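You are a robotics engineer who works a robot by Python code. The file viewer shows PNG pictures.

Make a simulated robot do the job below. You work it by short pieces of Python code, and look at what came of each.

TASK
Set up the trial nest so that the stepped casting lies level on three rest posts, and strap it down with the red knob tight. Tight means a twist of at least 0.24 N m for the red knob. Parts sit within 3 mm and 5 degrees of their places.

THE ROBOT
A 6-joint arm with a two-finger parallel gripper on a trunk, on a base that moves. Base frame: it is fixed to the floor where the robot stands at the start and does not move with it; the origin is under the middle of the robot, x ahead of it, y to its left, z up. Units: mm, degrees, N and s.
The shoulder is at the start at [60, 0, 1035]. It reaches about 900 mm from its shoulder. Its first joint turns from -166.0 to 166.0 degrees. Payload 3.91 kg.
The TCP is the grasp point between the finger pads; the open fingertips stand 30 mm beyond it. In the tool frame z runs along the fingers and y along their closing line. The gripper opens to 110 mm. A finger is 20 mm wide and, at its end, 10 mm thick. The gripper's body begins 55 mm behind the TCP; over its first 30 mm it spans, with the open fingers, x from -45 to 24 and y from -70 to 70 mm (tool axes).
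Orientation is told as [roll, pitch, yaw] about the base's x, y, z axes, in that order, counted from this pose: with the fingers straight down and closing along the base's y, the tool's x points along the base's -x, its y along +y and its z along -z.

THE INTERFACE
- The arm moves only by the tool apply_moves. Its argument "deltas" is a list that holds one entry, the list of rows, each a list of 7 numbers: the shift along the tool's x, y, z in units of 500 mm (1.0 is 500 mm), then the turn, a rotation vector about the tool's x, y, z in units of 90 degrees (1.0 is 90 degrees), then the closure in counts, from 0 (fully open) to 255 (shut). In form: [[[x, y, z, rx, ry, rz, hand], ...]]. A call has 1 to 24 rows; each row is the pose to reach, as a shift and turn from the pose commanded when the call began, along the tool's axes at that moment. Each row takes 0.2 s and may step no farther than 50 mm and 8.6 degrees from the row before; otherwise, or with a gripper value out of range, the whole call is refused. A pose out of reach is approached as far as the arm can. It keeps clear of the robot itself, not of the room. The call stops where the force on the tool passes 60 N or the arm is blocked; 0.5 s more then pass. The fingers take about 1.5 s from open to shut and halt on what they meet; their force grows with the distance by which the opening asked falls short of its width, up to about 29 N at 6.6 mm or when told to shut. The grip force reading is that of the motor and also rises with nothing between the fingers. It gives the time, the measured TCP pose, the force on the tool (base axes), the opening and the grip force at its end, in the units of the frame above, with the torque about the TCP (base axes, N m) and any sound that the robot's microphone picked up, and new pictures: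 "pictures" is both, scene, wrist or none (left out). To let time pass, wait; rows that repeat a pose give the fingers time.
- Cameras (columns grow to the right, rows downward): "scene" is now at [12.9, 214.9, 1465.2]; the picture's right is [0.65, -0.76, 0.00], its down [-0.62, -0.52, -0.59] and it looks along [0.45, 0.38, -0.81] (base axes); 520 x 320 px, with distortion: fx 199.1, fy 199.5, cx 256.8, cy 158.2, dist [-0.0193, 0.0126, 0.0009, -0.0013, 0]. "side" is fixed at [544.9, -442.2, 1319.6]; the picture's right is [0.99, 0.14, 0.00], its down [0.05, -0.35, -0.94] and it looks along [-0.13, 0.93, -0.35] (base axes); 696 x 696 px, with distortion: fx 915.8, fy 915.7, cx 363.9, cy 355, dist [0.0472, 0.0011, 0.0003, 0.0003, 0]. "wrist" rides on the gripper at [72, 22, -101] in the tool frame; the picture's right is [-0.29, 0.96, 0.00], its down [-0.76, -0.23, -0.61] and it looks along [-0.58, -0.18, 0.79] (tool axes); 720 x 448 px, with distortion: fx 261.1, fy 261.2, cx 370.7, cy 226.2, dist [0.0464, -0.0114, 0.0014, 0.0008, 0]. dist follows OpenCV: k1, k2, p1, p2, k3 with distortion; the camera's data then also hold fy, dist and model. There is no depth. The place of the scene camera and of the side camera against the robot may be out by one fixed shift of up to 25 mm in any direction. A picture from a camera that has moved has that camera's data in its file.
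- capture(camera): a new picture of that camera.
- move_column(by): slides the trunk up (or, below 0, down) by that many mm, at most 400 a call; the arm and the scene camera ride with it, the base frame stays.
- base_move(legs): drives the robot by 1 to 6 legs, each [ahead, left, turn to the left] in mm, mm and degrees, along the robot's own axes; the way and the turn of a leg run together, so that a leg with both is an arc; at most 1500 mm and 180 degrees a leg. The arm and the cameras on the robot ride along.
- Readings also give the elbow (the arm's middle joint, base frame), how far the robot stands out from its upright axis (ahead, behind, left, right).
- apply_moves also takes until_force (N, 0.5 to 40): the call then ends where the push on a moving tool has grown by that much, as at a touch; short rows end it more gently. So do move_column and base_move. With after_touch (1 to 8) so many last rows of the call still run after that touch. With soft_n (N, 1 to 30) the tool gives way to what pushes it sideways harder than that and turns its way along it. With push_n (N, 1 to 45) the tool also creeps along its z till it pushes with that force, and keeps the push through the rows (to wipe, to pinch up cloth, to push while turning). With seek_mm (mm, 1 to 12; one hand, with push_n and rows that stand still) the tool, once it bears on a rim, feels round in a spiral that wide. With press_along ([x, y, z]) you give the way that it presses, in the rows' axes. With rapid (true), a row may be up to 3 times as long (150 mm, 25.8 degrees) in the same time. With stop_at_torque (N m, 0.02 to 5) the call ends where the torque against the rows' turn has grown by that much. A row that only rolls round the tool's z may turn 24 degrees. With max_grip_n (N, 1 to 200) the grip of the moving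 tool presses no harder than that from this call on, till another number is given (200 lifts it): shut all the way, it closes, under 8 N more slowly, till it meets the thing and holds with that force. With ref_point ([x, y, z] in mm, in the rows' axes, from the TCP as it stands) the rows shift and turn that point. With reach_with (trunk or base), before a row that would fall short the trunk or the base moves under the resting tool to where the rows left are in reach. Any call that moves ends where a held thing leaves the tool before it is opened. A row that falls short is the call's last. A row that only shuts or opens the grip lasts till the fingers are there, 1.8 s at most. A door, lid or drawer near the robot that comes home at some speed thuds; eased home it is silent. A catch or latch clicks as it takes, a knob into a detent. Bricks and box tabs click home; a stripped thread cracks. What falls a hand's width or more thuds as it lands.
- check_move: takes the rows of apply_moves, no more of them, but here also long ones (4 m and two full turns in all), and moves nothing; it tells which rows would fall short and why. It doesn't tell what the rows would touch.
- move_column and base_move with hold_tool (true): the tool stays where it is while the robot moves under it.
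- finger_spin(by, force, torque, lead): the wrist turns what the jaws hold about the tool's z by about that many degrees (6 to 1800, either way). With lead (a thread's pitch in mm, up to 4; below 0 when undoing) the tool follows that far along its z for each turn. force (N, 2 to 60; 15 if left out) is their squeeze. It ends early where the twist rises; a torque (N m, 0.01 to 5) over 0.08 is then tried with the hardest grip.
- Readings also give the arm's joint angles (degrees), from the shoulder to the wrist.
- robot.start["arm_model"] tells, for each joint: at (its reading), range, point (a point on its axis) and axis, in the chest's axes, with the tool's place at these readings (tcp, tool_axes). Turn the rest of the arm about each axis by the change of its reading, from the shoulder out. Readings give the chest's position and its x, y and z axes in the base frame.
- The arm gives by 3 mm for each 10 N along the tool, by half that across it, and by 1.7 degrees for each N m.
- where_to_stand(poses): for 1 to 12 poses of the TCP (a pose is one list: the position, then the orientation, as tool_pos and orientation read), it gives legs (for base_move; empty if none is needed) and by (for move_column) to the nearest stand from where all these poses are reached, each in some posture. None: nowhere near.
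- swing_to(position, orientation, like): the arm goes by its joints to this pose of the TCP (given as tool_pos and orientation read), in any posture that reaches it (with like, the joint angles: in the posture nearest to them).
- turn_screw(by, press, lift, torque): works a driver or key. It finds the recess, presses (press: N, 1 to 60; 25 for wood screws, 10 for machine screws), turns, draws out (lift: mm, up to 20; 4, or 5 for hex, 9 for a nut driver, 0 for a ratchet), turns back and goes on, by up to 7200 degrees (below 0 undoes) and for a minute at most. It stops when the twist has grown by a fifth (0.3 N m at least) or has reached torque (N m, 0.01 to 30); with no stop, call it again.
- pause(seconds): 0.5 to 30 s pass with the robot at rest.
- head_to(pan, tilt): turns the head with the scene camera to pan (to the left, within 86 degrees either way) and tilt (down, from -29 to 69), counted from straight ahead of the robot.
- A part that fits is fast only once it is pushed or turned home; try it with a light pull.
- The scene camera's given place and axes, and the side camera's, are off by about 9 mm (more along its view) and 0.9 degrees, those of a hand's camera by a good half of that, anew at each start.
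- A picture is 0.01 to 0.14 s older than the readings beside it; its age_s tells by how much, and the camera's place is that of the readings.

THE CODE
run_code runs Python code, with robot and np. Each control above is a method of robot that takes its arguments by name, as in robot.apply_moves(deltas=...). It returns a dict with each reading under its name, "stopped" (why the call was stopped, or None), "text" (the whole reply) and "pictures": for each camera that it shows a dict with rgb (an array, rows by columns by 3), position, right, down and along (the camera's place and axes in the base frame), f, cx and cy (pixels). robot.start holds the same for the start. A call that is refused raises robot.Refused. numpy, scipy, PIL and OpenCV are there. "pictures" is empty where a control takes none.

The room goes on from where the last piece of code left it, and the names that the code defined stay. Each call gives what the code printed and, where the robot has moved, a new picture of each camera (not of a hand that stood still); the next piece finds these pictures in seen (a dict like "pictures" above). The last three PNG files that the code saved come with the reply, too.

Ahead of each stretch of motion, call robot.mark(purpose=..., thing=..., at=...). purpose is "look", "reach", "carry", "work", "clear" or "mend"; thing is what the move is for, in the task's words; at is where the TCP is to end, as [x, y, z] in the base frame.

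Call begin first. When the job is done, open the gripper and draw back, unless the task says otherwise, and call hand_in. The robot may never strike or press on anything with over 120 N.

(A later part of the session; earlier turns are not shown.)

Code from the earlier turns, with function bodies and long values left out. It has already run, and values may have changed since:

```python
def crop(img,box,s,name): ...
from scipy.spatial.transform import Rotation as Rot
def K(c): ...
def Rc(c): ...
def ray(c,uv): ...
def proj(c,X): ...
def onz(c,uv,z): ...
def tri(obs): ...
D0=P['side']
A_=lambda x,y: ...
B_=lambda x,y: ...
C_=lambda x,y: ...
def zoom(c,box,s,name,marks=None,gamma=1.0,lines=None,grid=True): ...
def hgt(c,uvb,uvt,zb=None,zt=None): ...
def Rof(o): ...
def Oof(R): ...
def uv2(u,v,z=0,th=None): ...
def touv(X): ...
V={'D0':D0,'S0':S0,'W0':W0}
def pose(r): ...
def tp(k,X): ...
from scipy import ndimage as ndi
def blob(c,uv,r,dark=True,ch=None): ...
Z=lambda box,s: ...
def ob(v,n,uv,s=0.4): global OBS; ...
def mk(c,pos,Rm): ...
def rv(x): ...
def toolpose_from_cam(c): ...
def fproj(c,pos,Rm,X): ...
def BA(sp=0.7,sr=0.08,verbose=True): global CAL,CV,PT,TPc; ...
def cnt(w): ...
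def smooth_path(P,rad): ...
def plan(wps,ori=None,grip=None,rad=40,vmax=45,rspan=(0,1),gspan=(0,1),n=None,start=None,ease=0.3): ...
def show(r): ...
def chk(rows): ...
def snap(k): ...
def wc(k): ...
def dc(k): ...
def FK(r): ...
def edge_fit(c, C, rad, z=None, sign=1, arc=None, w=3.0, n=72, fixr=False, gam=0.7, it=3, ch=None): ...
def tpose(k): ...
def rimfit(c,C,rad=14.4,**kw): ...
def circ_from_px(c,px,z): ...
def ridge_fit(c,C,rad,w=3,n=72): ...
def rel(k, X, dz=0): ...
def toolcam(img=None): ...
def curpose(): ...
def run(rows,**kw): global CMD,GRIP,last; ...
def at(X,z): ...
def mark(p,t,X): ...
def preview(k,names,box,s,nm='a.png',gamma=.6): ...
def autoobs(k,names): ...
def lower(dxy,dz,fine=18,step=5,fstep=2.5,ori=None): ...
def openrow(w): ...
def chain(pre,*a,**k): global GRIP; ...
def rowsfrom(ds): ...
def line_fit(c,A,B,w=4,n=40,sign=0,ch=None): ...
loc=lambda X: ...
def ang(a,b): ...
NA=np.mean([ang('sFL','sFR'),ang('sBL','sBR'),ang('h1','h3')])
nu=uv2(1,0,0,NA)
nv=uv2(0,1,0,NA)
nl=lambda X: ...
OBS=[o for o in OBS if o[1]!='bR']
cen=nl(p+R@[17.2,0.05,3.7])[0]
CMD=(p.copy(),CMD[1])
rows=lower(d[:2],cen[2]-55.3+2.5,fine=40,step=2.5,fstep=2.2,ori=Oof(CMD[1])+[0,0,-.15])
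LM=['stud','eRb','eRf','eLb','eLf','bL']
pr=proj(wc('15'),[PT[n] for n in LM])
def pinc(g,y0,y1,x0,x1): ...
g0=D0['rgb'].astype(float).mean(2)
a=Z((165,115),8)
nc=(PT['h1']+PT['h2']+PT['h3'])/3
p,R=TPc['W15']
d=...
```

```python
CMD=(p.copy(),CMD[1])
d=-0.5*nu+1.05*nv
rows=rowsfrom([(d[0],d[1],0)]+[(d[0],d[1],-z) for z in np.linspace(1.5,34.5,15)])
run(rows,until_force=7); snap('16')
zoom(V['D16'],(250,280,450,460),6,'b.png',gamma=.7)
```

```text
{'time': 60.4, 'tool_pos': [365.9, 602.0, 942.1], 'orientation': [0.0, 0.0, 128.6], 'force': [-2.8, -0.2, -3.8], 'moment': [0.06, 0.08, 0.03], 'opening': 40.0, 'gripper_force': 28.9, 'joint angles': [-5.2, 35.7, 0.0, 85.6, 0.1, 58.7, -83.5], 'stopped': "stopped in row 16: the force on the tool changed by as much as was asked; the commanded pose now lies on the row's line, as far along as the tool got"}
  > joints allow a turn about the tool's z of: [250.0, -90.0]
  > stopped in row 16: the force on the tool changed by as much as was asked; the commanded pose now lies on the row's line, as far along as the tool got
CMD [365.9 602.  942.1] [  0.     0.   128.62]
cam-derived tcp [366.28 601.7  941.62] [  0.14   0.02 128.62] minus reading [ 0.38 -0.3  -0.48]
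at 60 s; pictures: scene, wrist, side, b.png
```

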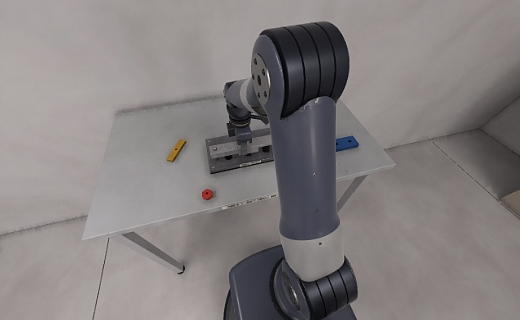

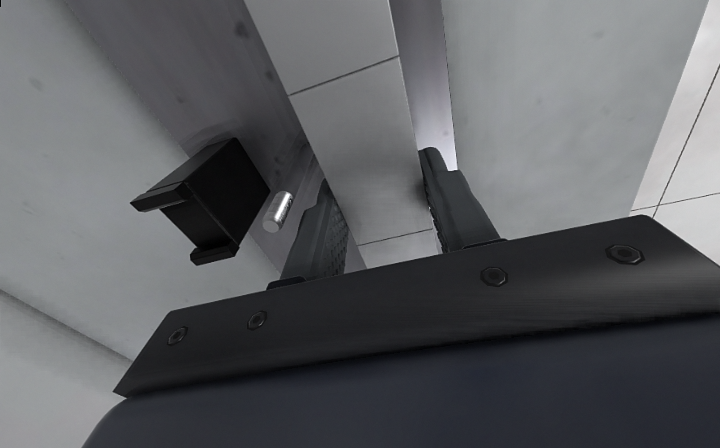

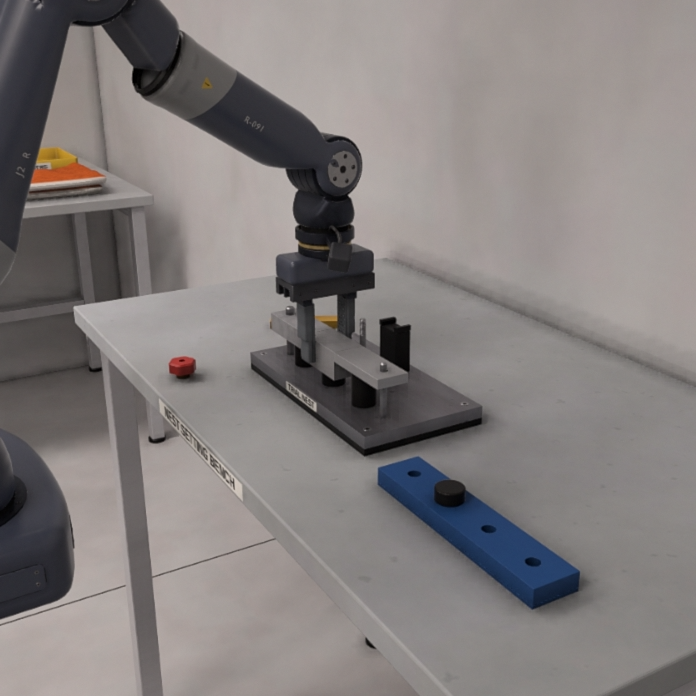

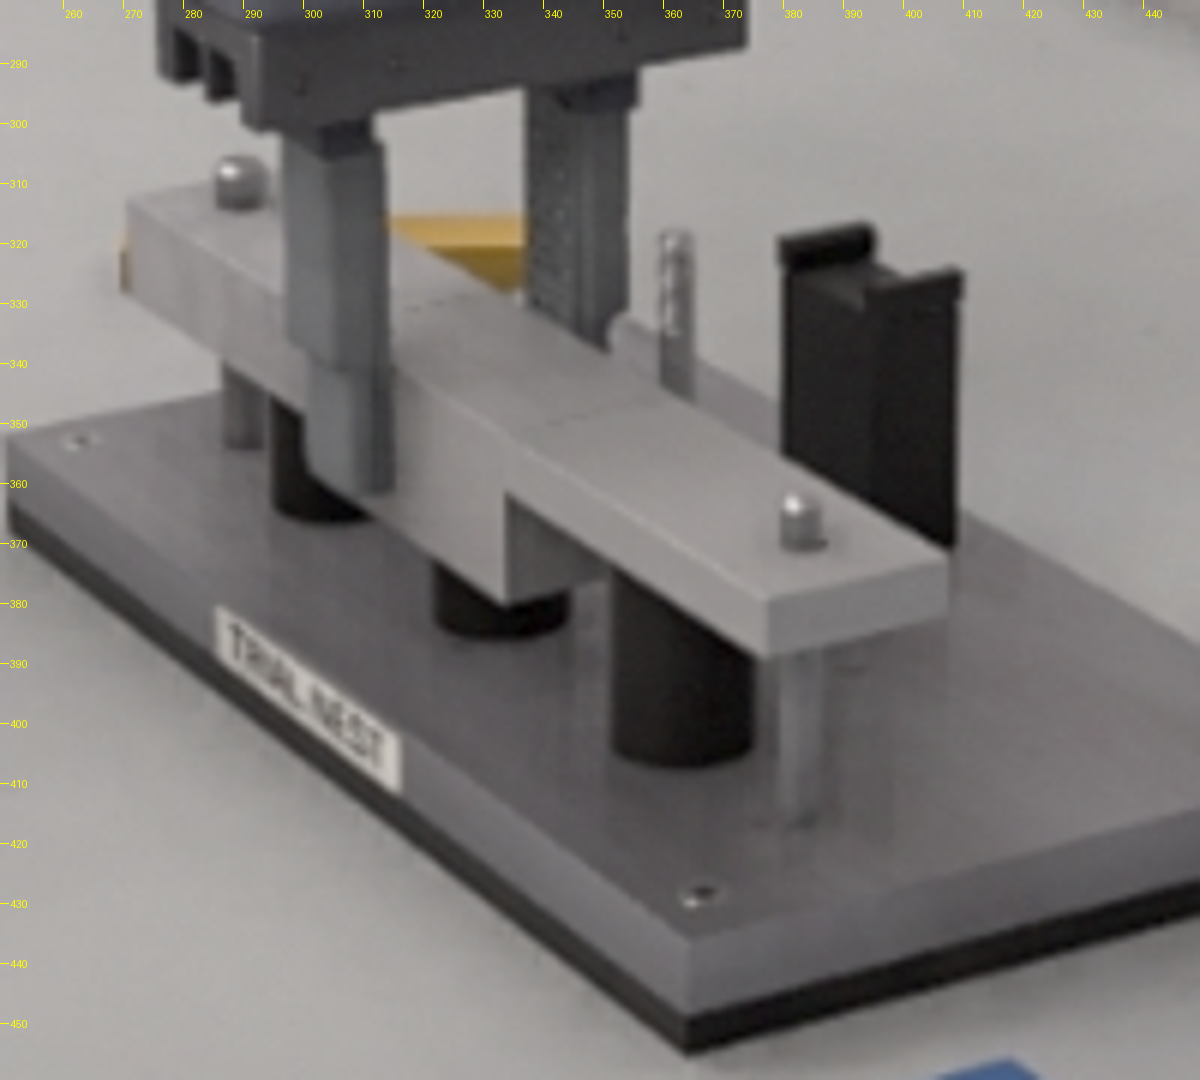

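```python
S1=V['S1']
zoom(S1,(155,110,300,210),8,'a.png',gamma=.8)
zoom(V['W1'],(465,25,525,80),14,'b.png',gamma=.8)
zoom(V['W7'],(590,0,720,60),8,'c.png',gamma=.8)
ztab=PT['castL'][2]-36+.5; print(ztab)
for z in (866,868,870):
    print(z,[onz(CV['D0'],u,z)[:2].round(1).tolist() for u in [(305.6,317.8),(269.6,321.3),(341.8,320.6),(271,315.5),(342,315)]])
print(hgt(CV['D0'],(341.8,327.6),(341.8,320.6),zb=ztab),hgt(CV['D0'],(269.8,328.2),(269.6,321.3),zb=ztab))
print(PT['knob'])
```

```text
857.784874730791
866 [[285.7, 872.0], [234.6, 848.5], [343.1, 866.4], [230.3, 875.8], [339.2, 892.8]]
868 [[286.9, 866.3], [236.0, 842.8], [344.1, 860.6], [231.8, 870.0], [340.1, 887.0]]
870 [[288.1, 860.5], [237.4, 837.1], [345.0, 854.9], [233.2, 864.2], [341.1, 881.1]]
(array([344.44, 857.61, 857.78]), np.float64(11.254079798822659)) (array([236.51, 840.34, 857.78]), np.float64(11.07130921069404))
[167.23 637.85 881.13]
at 60 s; pictures: a.png, b.png, c.png
```

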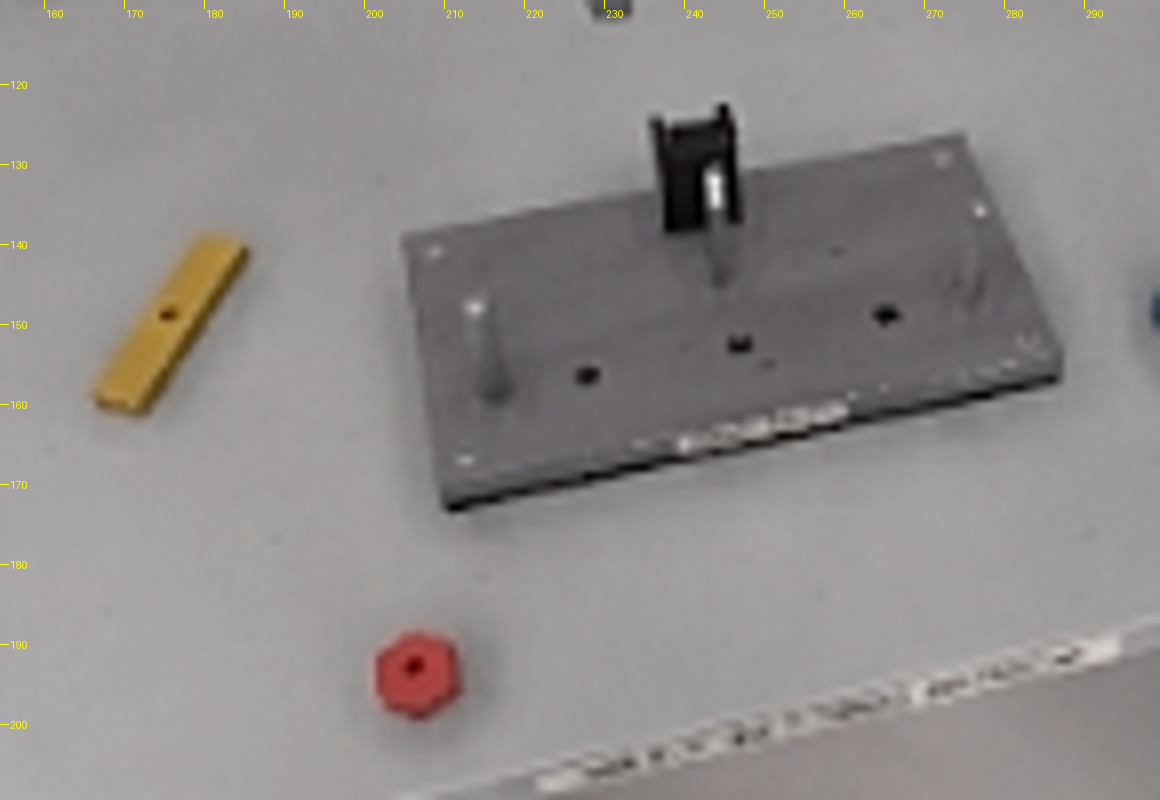

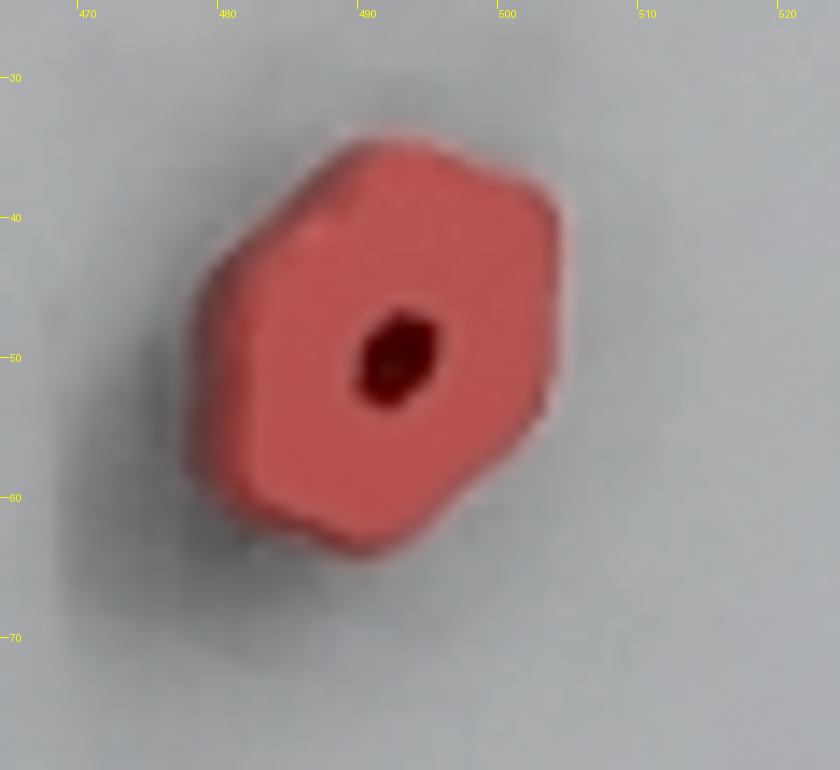

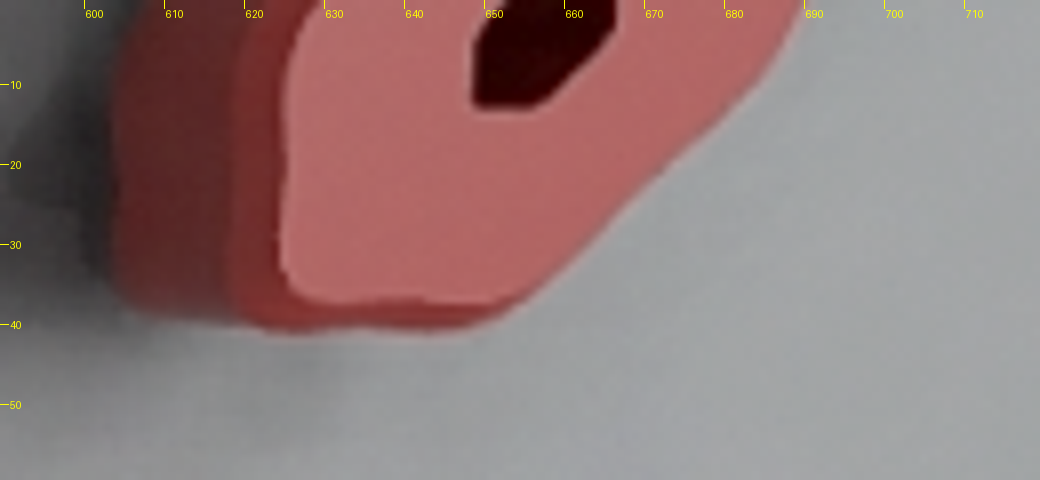

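```python
def plan2(wps,ori,grip,N,r0,r1,rad=40,gspan=(0,1),ease=.3):
    # path as in plan(); the turn runs evenly (soft ends) from row r0 to row r1
    rows=plan(wps,None,grip,rad=rad,n=N,gspan=gspan,ease=ease)
    Ra=CMD[1]; rvv=np.degrees(Rot.from_matrix(Ra.T@Rof(ori)).as_rotvec())
    w=np.zeros(N); w[r0:r1]=1; w[r0]=.5; w[r1-1]=.5; f=np.cumsum(w)/w.sum()
    for r_,ff in zip(rows,f): r_[3:6]=[float(x) for x in rvv*ff/90]
    A=np.array([[0]*7]+rows); print('max step',np.linalg.norm(np.diff(A[:,:3],axis=0),axis=1).max()*500,np.linalg.norm(np.diff(A[:,3:6],axis=0),axis=1).max()*90)
    return rows
CMD=(np.array([366.1,601.8,941.6]),CMD[1])
mark('clear','stepped casting',at(CMD[0],1000))
run([openrow(46)])
tgt=np.array([287.5,863,932.])
rows=plan2([at(CMD[0],1012),at(tgt,1000),tgt],[0,0,9.3],cnt(48),21,5,21,rad=[25,55],gspan=(.3,1),ease=.2)
print(np.round([CMD[0]+CMD[1]@(np.array(r_[:3])*500) for r_ in rows[:8]]))
t=chk(rows); assert 'every row' in t
mark('reach','strap',at(tgt,890))
run(rows); snap('17')
zoom(V['W17'],(240,0,520,270),4,'a.png',gamma=.9)
zoom(V['D17'],(250,280,450,460),6,'b.png',gamma=.7)
```

```text
{'time': 60.9, 'tool_pos': [367.5, 603.5, 942.5], 'orientation': [0.0, 0.0, 128.6], 'force': [-0.6, 0.2, -0.5], 'moment': [0.01, -0.02, 0.01], 'opening': 45.7, 'gripper_force': 0.0, 'joint angles': [-5.1, 35.7, 0.0, 85.4, 0.0, 58.8, -83.6], 'stopped': None}
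  > mean force: [-1.14, 0.18, -1.26]
  > joints allow a turn about the tool's z of: [250.0, -90.0]
CMD [366.1 601.8 941.6] [  0.     0.   128.62]
max step 22.727171972322758 7.954983773193877
[[ 366.  602.  944.]
 [ 366.  602.  952.]
 [ 366.  602.  966.]
 [ 366.  602.  985.]
 [ 364.  608. 1006.]
 [ 358.  629. 1011.]
 [ 351.  650. 1010.]
 [ 345.  672. 1009.]]
21 rows: every row is in reach
{'time': 66.2, 'tool_pos': [289.2, 863.9, 933.8], 'orientation': [-0.3, 0.0, 9.6], 'force': [-0.2, -0.5, -0.3], 'moment': [0.03, 0.0, -0.02], 'opening': 47.8, 'gripper_force': 0.1, 'joint angles': [-27.3, 62.9, 0.0, 37.1, -0.2, 80.1, 57.6], 'stopped': None}
  > joints allow a turn about the tool's z of: [110.0, -230.0]
CMD [287.5 863.  932. ] [0.  0.  9.3]
cam-derived tcp [288.73 862.57 932.39] [-0.4  -0.02  9.64] minus reading [-0.47 -1.33 -1.41]
at 66 s; pictures: scene, wrist, side, a.png, b.png
```

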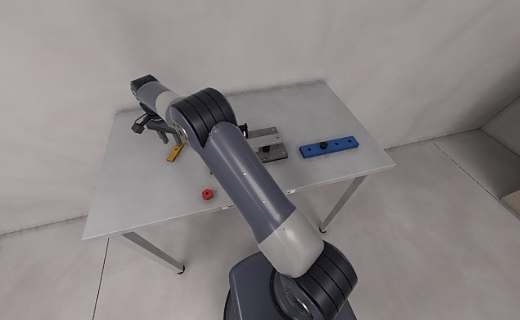

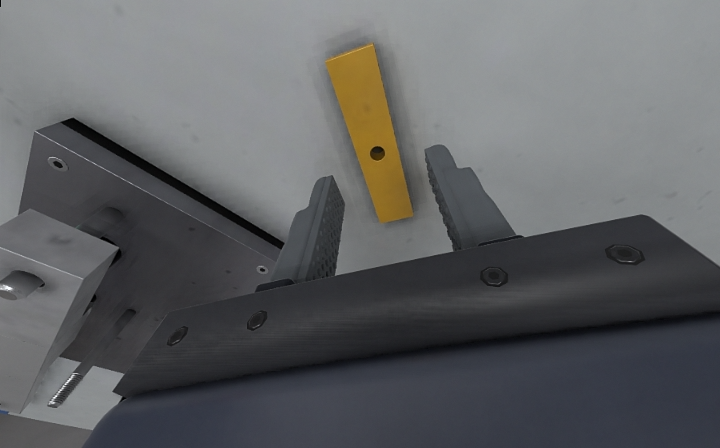

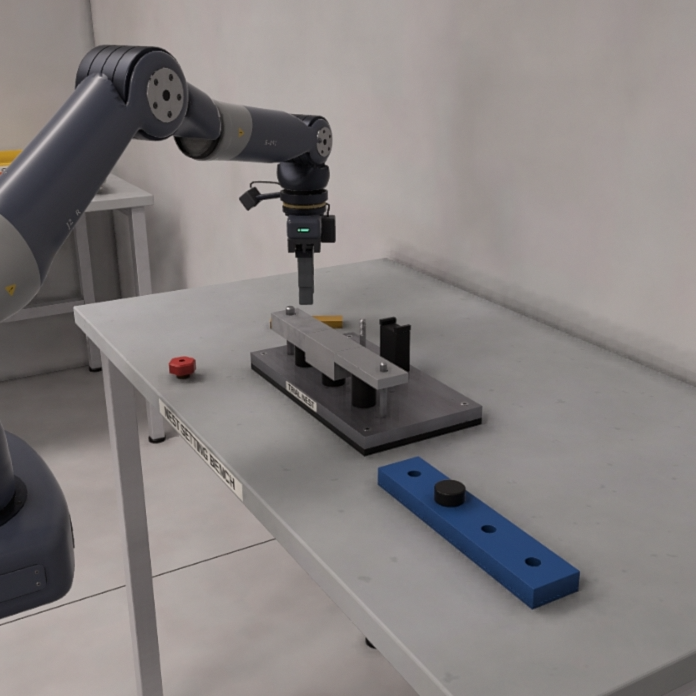

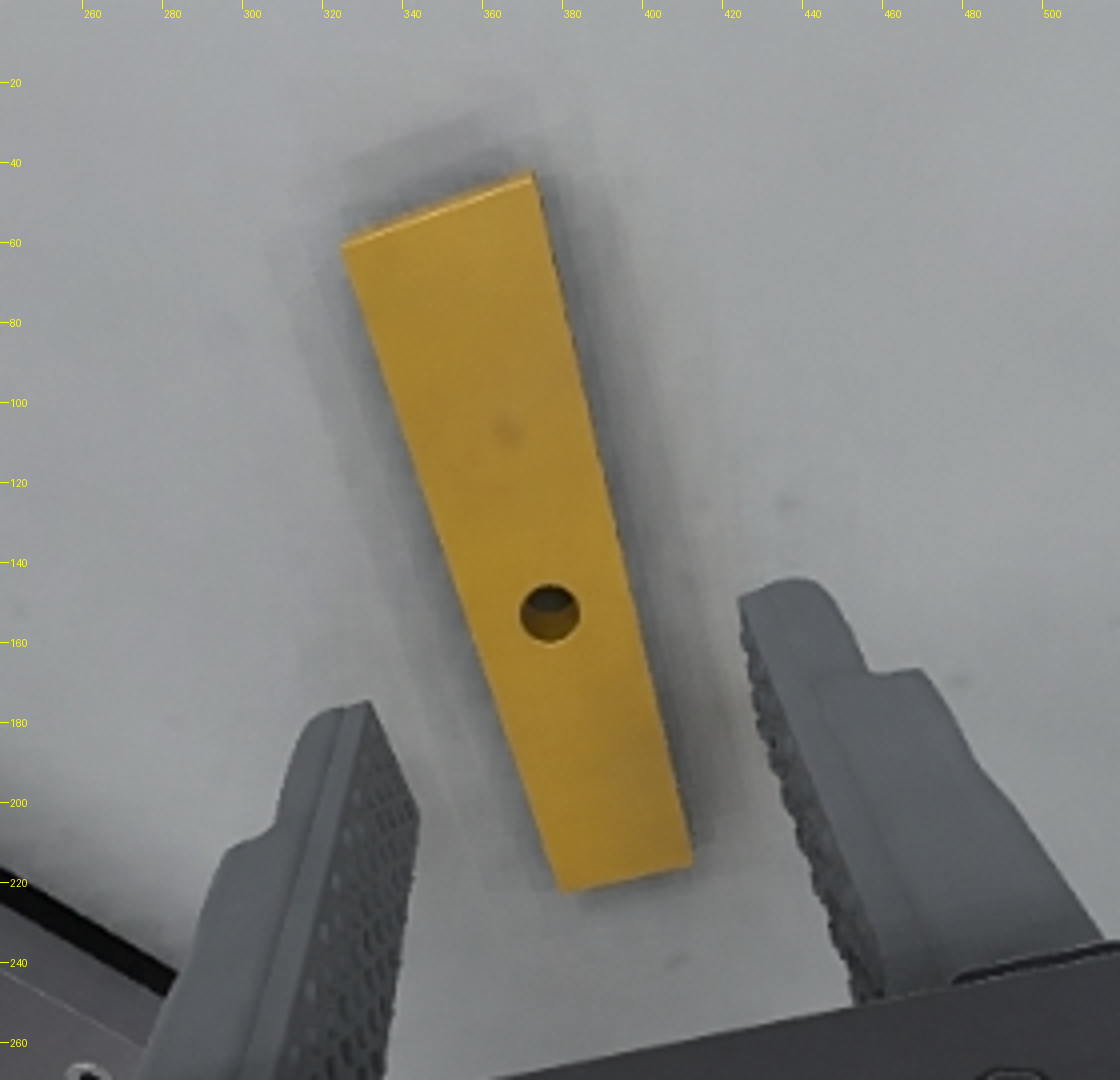

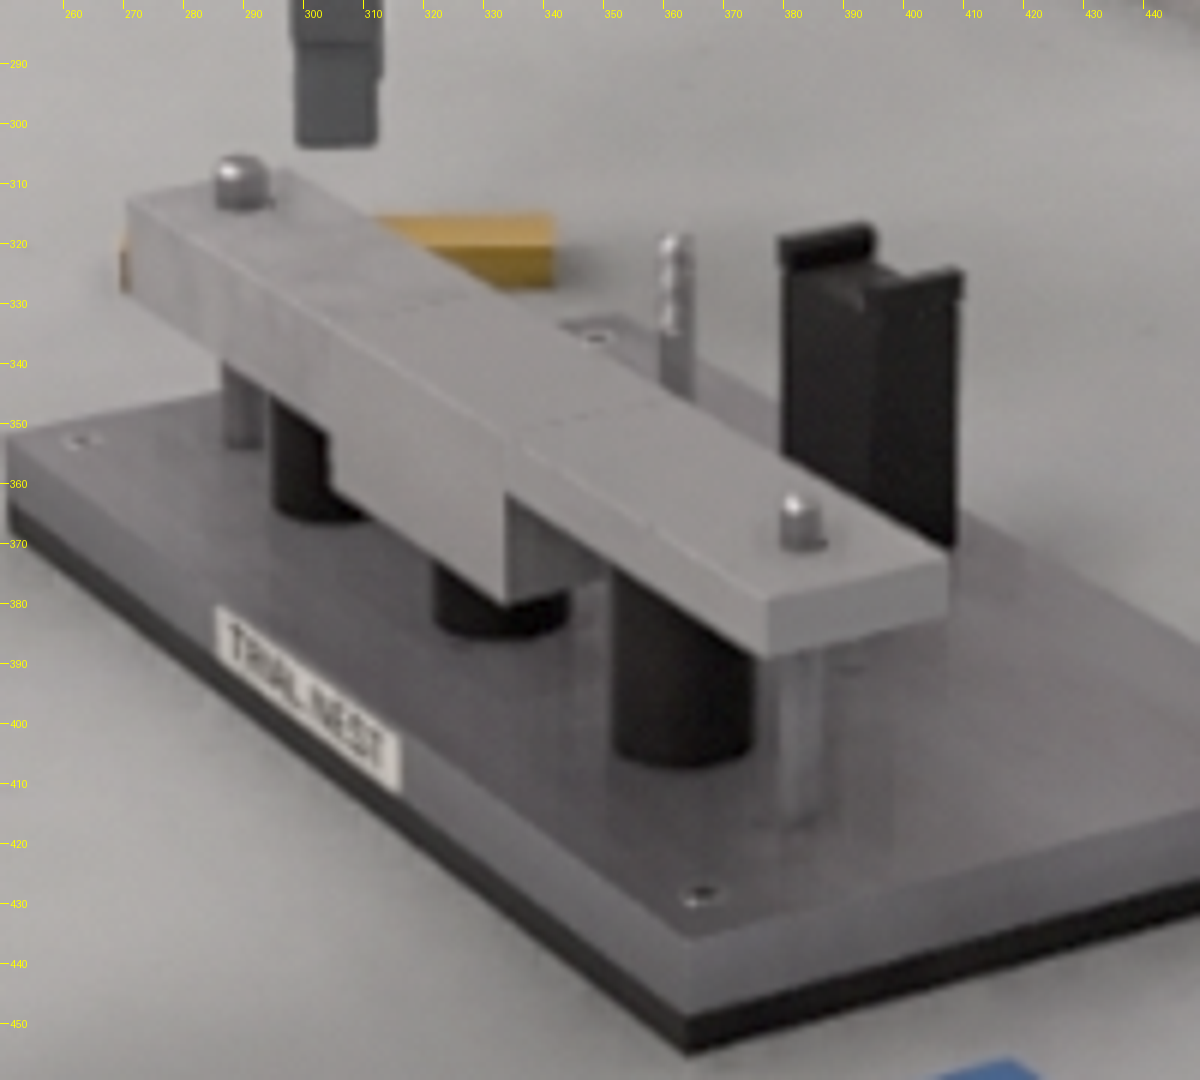

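```python
f=Z((250,280),6)
def zat(c,uv,X):
    o,d=ray(c,uv); t=np.dot(X[:2]-o[:2],d[:2])/np.dot(d[:2],d[:2]); return nl(o+t*d)[0]
for nm,uv,u,v in [('L end top',f(128,202),-134.5,-20),('L end bot',f(130,292),-134.5,-20),('mid top',f(507,440),36.7,-20),('mid bot',f(507,606),36.7,-20),('R top',f(767,597),134.5,-20),('R bot',f(767,660),134.5,-20),('R rear top',f(948,557),134.5,20)]:
    print(nm,zat(dc('17'),uv,nc+u*nu+v*nv))
a=Z((240,0),4)
ob('W17','sFL',blob(V['W17'],(57,164),4),.8); ob('W17','sBL',blob(V['W17'],(262,269),2),.6)
o=edge_fit(wc('17'),onz(wc('17'),a(549,614),868.8),4.7,sign=1,ch=lambda g:g[...,0]); print(o[:5]); ob('W17','strap',o[2],.4)
for n,u,ud in [('stA',a(340,247),(269.6,321.3)),('stB',a(562,893),(341.8,320.6))]: ob('W17',n,u,.6); ob('D0',n,ud,.5)
BA(sp=1.2,sr=.1,verbose=False)
p,R=TPc['W17']; print(p,Oof(R),PT['strap'],PT['stA'],PT['stB'],R.T@(PT['strap']-p))
zs=868.8
G=np.array([onz(wc('17'),u,zs) for u in [a(340,247),a(535,177),a(693,864),a(562,893),o[2]]]); print(G, [np.linalg.norm(G[i]-G[(i+1)%4]) for i in range(4)])
ax=(G[2]+G[3]-G[0]-G[1])/2; SA=np.degrees(np.arctan2(ax[1],ax[0])); print(SA,G[:4].mean(0))
```

```text
L end top [-133.89  -18.68   54.53]
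L end bot [-134.04  -19.     33.52]
mid top [ 37.49 -18.56  54.63]
mid bot [ 37.27 -18.96  19.48]
R top [135.11 -19.01  56.34]
R bot [135.13 -18.97  43.93]
R rear top [134.78  20.42  55.75]
(array([289.13, 861.09, 868.8 ]), 4.72, array([376.97, 153.07]), 0.07, 72)
cost 40.4 n 188 mount [-6.28 -7.9   5.59  0.98  0.03  0.07] +- [0.34 0.28 0.38 0.11 0.09 0.08] side [13.43  2.1   1.2   0.37 -0.04 -0.11]
big [('T', (-10, 55, 30), [-0.3, 1.5]), ('T', (10, -28.4, 30), [0.5, -1.1]), ('T', (-10, -28.4, 30), [1.5, 1.2]), ('T', (10, 28.4, 30), [-1.4, -0.1]), ('T', (10, -14.9, 30), [0.7, -1.0]), ('T', (10, 14.9, 30), [-1.9, 0.0]), ('SW0', (-10, -55, 30), [2.3, -0.6]), ('SW1', (10, -55, 30), [-1.1, -0.3]), ('SW2', (10, -28.4, 30), [-1.8, -0.6])]
[288.46 863.35 933.06] [-0.35 -0.01  9.6 ] [288.13 861.23 869.83] [236.54 839.84 869.05] [344.56 857.31 869.09] [ 0.69 -1.65 63.24]
[[236.53 839.79 868.8 ]
 [232.46 865.56 868.8 ]
 [340.82 882.51 868.8 ]
 [344.72 857.27 868.8 ]
 [288.59 861.2  868.8 ]] [np.float64(26.09699047889917), np.float64(109.6850264083062), np.float64(25.538199586722598), np.float64(109.58982633147438)]
9.036667372254847 [288.63 861.28 868.8 ]
at 66 s; pictures: none, as the robot has not moved
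```

```python
CMD=(p.copy(),CMD[1])
tgt=np.array([288.4,861.3,890.2])
mark('reach','strap',tgt)
rows=plan([tgt+[0,0,20],tgt],[0,0,9.3-.55],cnt(36),rad=10,vmax=14)
rows.append(rows[-1][:6]+[255.])
run(rows); snap('18')
zoom(V['W18'],(240,0,520,270),4,'a.png',gamma=.9)
```

```text
{'time': 68.1, 'tool_pos': [289.1, 863.5, 891.5], 'orientation': [-0.1, 0.1, 8.5], 'force': [-0.7, -0.9, 0.3], 'moment': [0.0, -0.01, 0.0], 'opening': 25.5, 'gripper_force': 29.5, 'joint angles': [-27.2, 65.6, 0.0, 39.3, 0.0, 75.3, 58.6], 'stopped': None}
  > joints allow a turn about the tool's z of: [110.0, -230.0]
CMD [288.4 861.3 890.2] [0.   0.   8.75]
cam-derived tcp [289.51 862.89 890.55] [-0.38  0.15  8.58] minus reading [ 0.41 -0.61 -0.95]
at 68 s; pictures: scene, wrist, side, a.png
```

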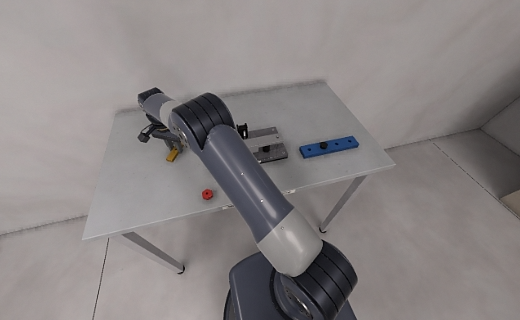

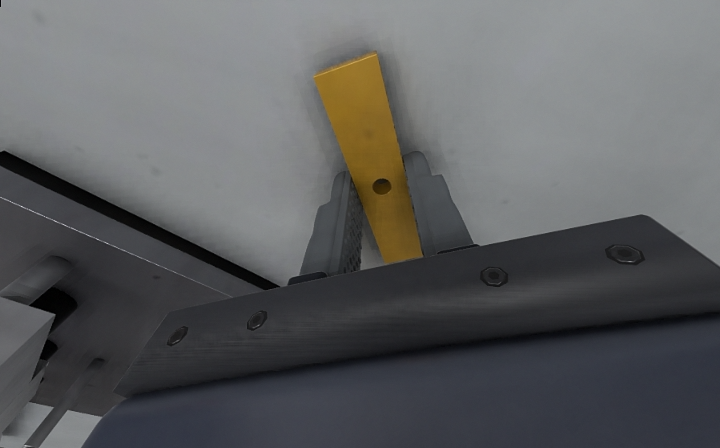

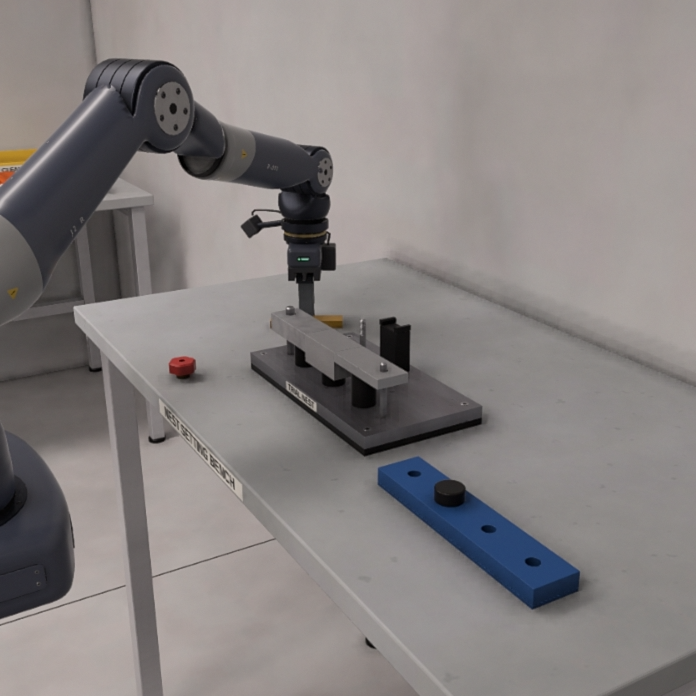

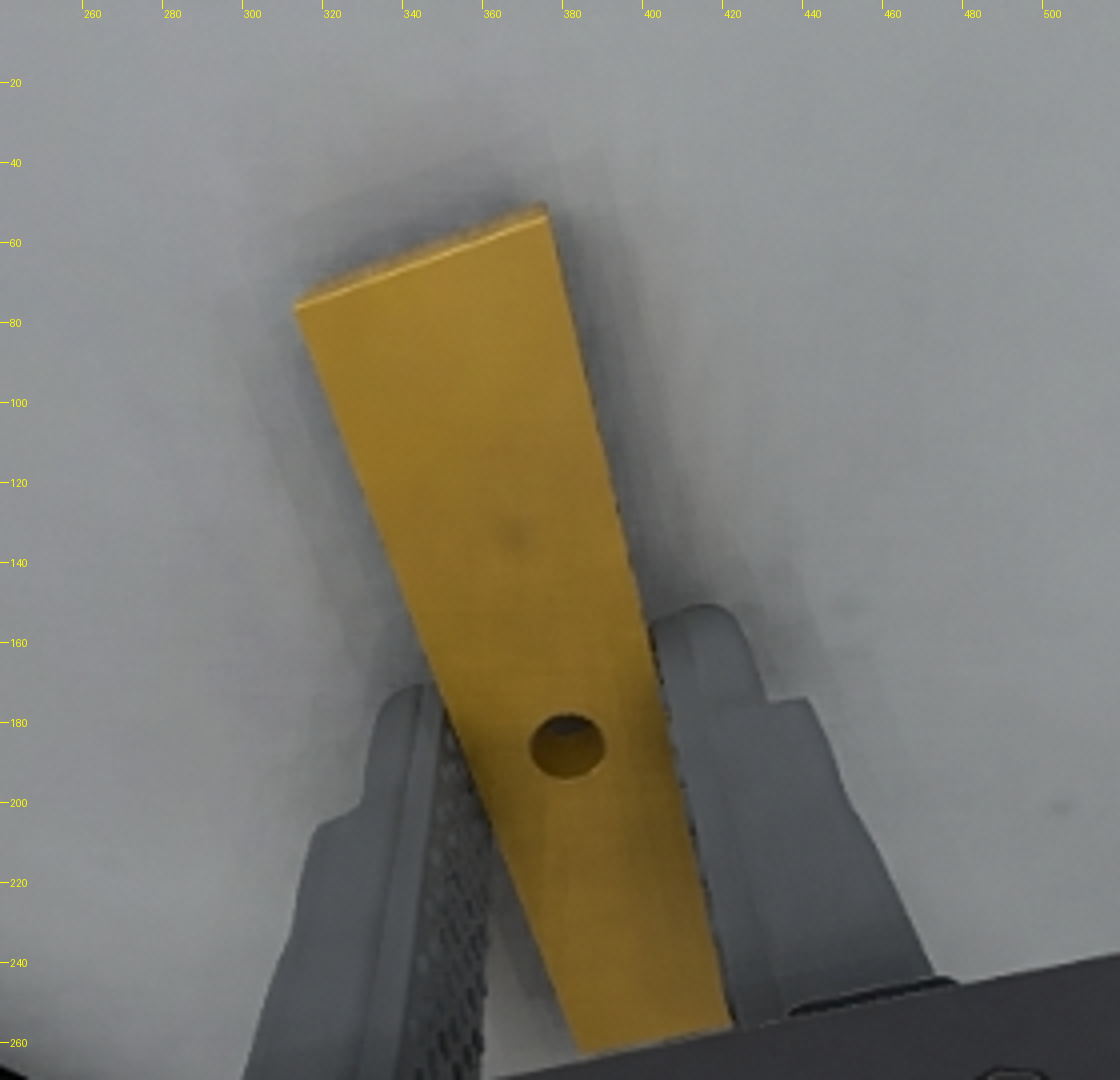

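```python
def strap_in_hand(k,z=21.8):
    tc=toolcam(V['W'+k]['rgb']); yel=lambda g:g[...,0]-g[...,2]
    o=edge_fit(tc,[1,0,z],4.7,sign=1,ch=lambda g:g[...,0]); out=[o[0],o[1]]
    for y in (-13,13):
        G,E=line_fit(tc,[14,y,z],[52,y,z],w=4,ch=yel); out.append(np.polyfit(G[:,0],G[:,1],1)*[57.3,1])
    G,E=line_fit(tc,[56,-10,z],[56,10,z],w=5,ch=yel); out.append(G[:,0].mean())
    return out
for z in (21,21.8,22.6): print(z,strap_in_hand('18',z))
sih=strap_in_hand('18')[0]
hov=at(PT['stud'],997)-Rof([0,0,NA])@[sih[0],sih[1],0]
mark('carry','strap',at(hov,971))
rows=plan([at(CMD[0],1012),at(hov,1012),hov],[0,0,NA],rad=[60,14],vmax=36,rspan=(.15,.85)); print(len(rows))
run(rows); snap('19')
preview('19',['stud','eRb','eRf','eLb','eLf','bL','pinL','pinR','sFL','sFR','sBL','sBR'],(140,0,640,290),2.6)
zoom(V['D19'],(300,270,440,400),8,'b.png',gamma=.7)
```

```text
21 [array([ 0.45, -0.17, 21.  ]), 4.69, array([  0.15, -13.01]), array([ 0.08, 12.8 ]), np.float64(55.55658391814113)]
21.8 [array([ 0.  , -0.27, 21.8 ]), 4.72, array([  0.16, -13.2 ]), array([ 0.08, 12.79]), np.float64(55.490166885166104)]
22.6 [array([-0.44, -0.37, 22.6 ]), 4.76, array([  0.15, -13.38]), array([ 0.07, 12.78]), np.float64(55.39896633767044)]
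16
{'time': 72.2, 'tool_pos': [409.2, 615.8, 997.7], 'orientation': [0.0, 0.2, 38.9], 'force': [-0.5, -0.2, -2.5], 'moment': [0.02, 0.0, -0.01], 'opening': 25.5, 'gripper_force': 29.0, 'joint angles': [-2.8, 36.8, 0.0, 72.9, 0.1, 70.4, 3.8], 'stopped': None}
  > joints allow a turn about the tool's z of: [160.0, -170.0]
CMD [409.49 615.25 997.  ] [ 0.    0.   38.71]
cam-derived tcp [407.74 617.05 996.95] [ 0.06  0.18 38.88] minus reading [-1.46  1.25 -0.75]
{'stud': [377.8, 171.5], 'eRb': [372.9, 237.8], 'eRf': [364.1, 215.5], 'eLb': [425.5, 226.0], 'eLf': [420.0, 201.7], 'bL': [408.8, 163.5], 'pinL': [625.4, -9.4], 'pinR': [161.0, 151.0], 'sFL': [591.2, -93.1], 'sFR': [161.6, 79.1], 'sBL': [554.7, 147.8], 'sBR': [263.6, 222.6]}
at 72 s; pictures: scene, wrist, side, a.png, b.png
```

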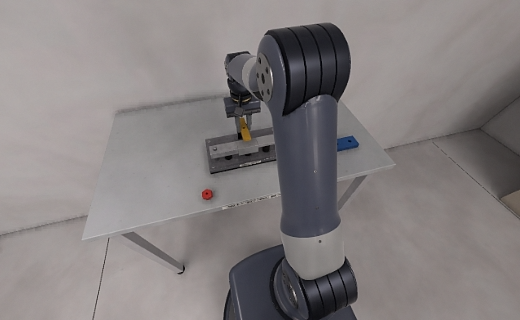

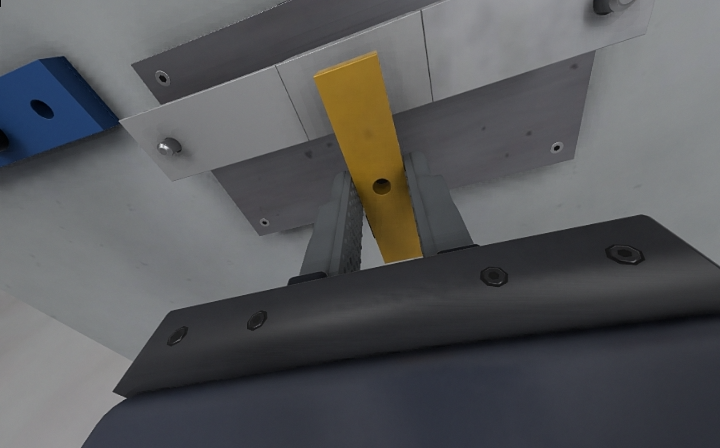

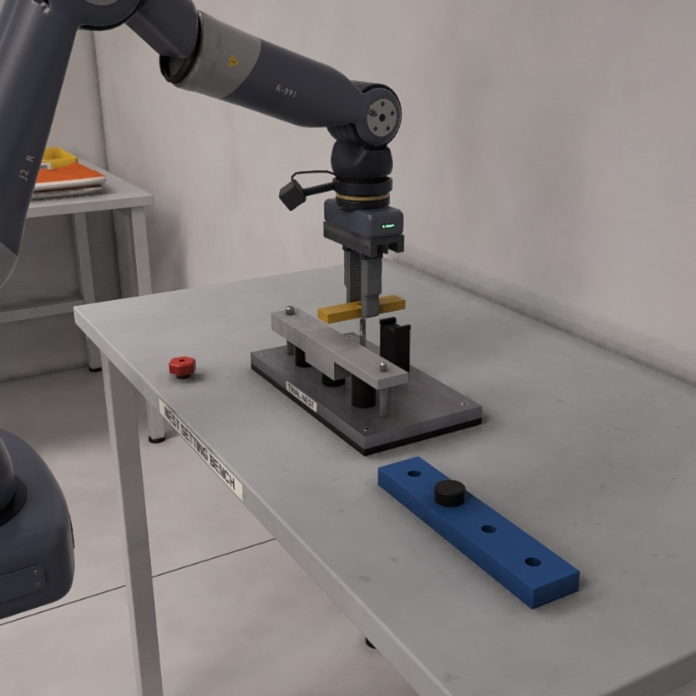

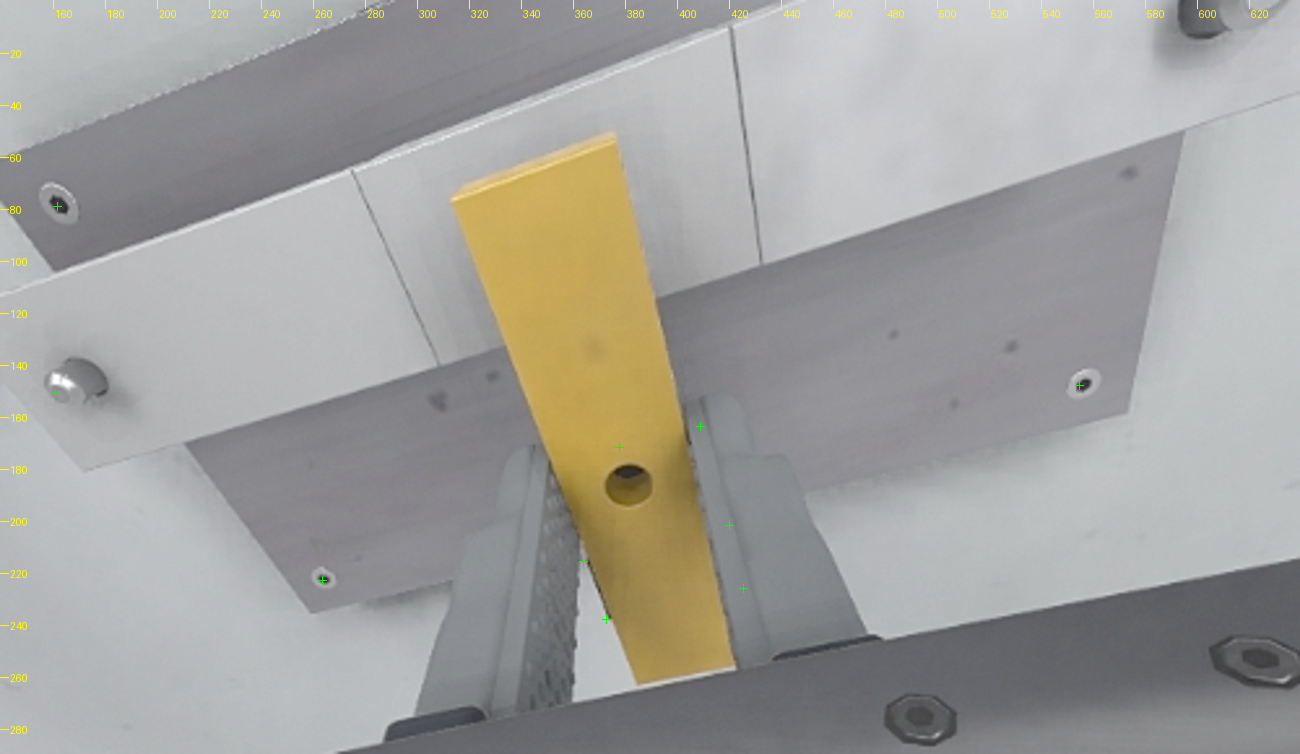

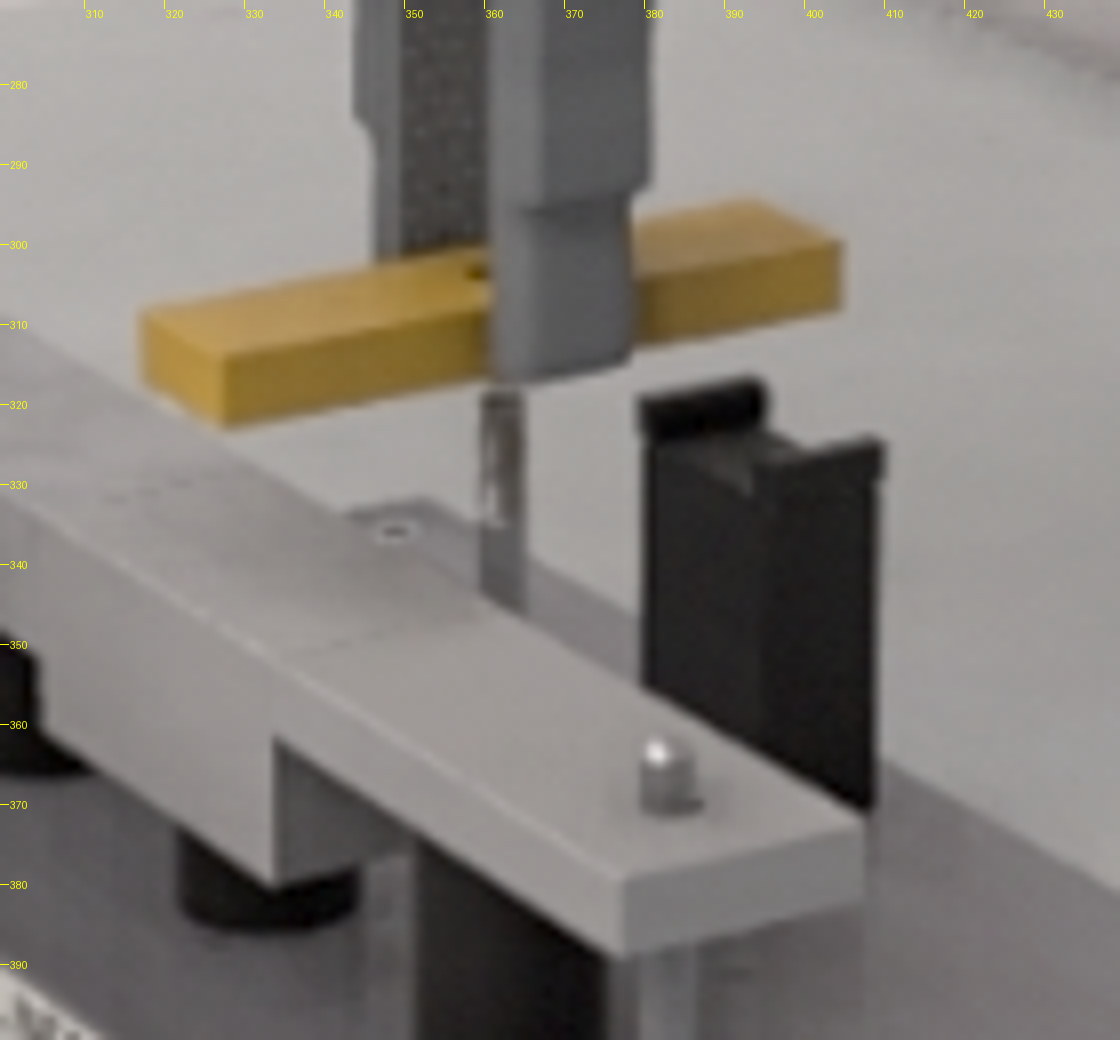

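```python
autoobs('19',['sFR','sBL','sBR'])
BA(sp=1.2,sr=.1,verbose=False)
nc=(PT['h1']+PT['h2']+PT['h3'])/3
p,R=TPc['W19']; s_=strap_in_hand('19'); print(s_); 
hole=p+R@[s_[0][0],s_[0][1],33]; print(Oof(R),NA,'hole',nl(hole),'stud',nl(PT['stud']),'rear end',nl(p+R@[-47,-.3,33]))
f=Z((300,270),8)
cs=[p+R@[x,y,21.8] for x,y in [(55,12.8),(55,-13.2),(-55,-13.2),(-55,12.8)]]
print(proj(dc('19'),cs),[f(140,316),f(222,356),f(844,240),f(757,198)])
print(proj(dc('19'),[PT['stud'],hole]), pinc(g0,326,333,355,370), pinc(g0,345,360,355,370))
```

```text
sFR [161.6   79.06] [162.3  78.3]
sBL [554.67 147.78] [556.29 147.63]
sBR [263.59 222.64] [264.15 222.31]
cost 40.8 n 194 mount [-6.27 -7.89  5.61  1.    0.02  0.08] +- [0.33 0.28 0.38 0.11 0.09 0.08] side [13.45  2.02  1.23  0.37 -0.03 -0.11]
big [('T', (-10, 55, 30), [-0.2, 1.5]), ('T', (10, -28.4, 30), [0.5, -1.1]), ('T', (-10, -28.4, 30), [1.5, 1.1]), ('T', (10, 28.4, 30), [-1.4, -0.1]), ('T', (10, -14.9, 30), [0.7, -1.1]), ('T', (10, 14.9, 30), [-1.9, 0.0]), ('SW0', (-10, -55, 30), [2.3, -0.6]), ('SW1', (10, -55, 30), [-1.1, -0.3]), ('SW2', (10, -28.4, 30), [-1.8, -0.6])]
[array([-0.02, -0.24, 21.8 ]), 4.66, array([  0.15, -13.2 ]), array([ 0.04, 12.87]), np.float64(55.81141490970259)]
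[ 0.    0.19 38.91] 38.711648921553405 hole [[-0.71 41.84 82.22]] stud [[ 0.07 41.84 75.89]] rear end [[-0.81 88.82 82.06]]
[[316.86 308.78]
 [327.31 314.67]
 [405.05 300.24]
 [393.68 294.88]] [(317.0, 309.0), (327.25, 314.0), (405.0, 299.5), (394.125, 294.25)]
[[361.95 318.24]
 [361.61 313.17]] (np.float64(361.65), np.float64(365.35)) (np.float64(359.4), np.float64(365.45))
at 72 s; pictures: none, as the robot has not moved
```

```python
CMD=(p.copy(),CMD[1])
d=0.8*nu-0.1*nv
rows=rowsfrom([(d[0],d[1],-1)]+[(d[0],d[1],-z) for z in np.linspace(3,29,13)])
run(rows,until_force=6); snap('20')
zoom(V['W20'],(240,0,520,270),4,'a.png',gamma=.9)
zoom(V['D20'],(300,270,440,400),8,'b.png',gamma=.7)
```

```text
{'time': 75.8, 'tool_pos': [409.8, 615.1, 971.1], 'orientation': [0.0, 0.1, 38.9], 'force': [0.6, 1.3, 0.0], 'moment': [-0.06, 0.06, 0.0], 'opening': 25.5, 'gripper_force': 29.3, 'joint angles': [-2.7, 38.5, 0.0, 75.0, 0.1, 66.6, 3.7], 'stopped': "stopped in row 14: the force on the tool changed by as much as was asked; the commanded pose now lies on the row's line, as far along as the tool got"}
  > joints allow a turn about the tool's z of: [160.0, -170.0]
  > stopped in row 14: the force on the tool changed by as much as was asked; the commanded pose now lies on the row's line, as far along as the tool got
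CMD [409.8 615.1 971.1] [ 0.    0.   38.71]
cam-derived tcp [410.52 614.19 971.24] [ 0.05  0.04 38.95] minus reading [ 0.72 -0.91  0.14]
at 76 s; pictures: scene, wrist, side, a.png, b.png
```

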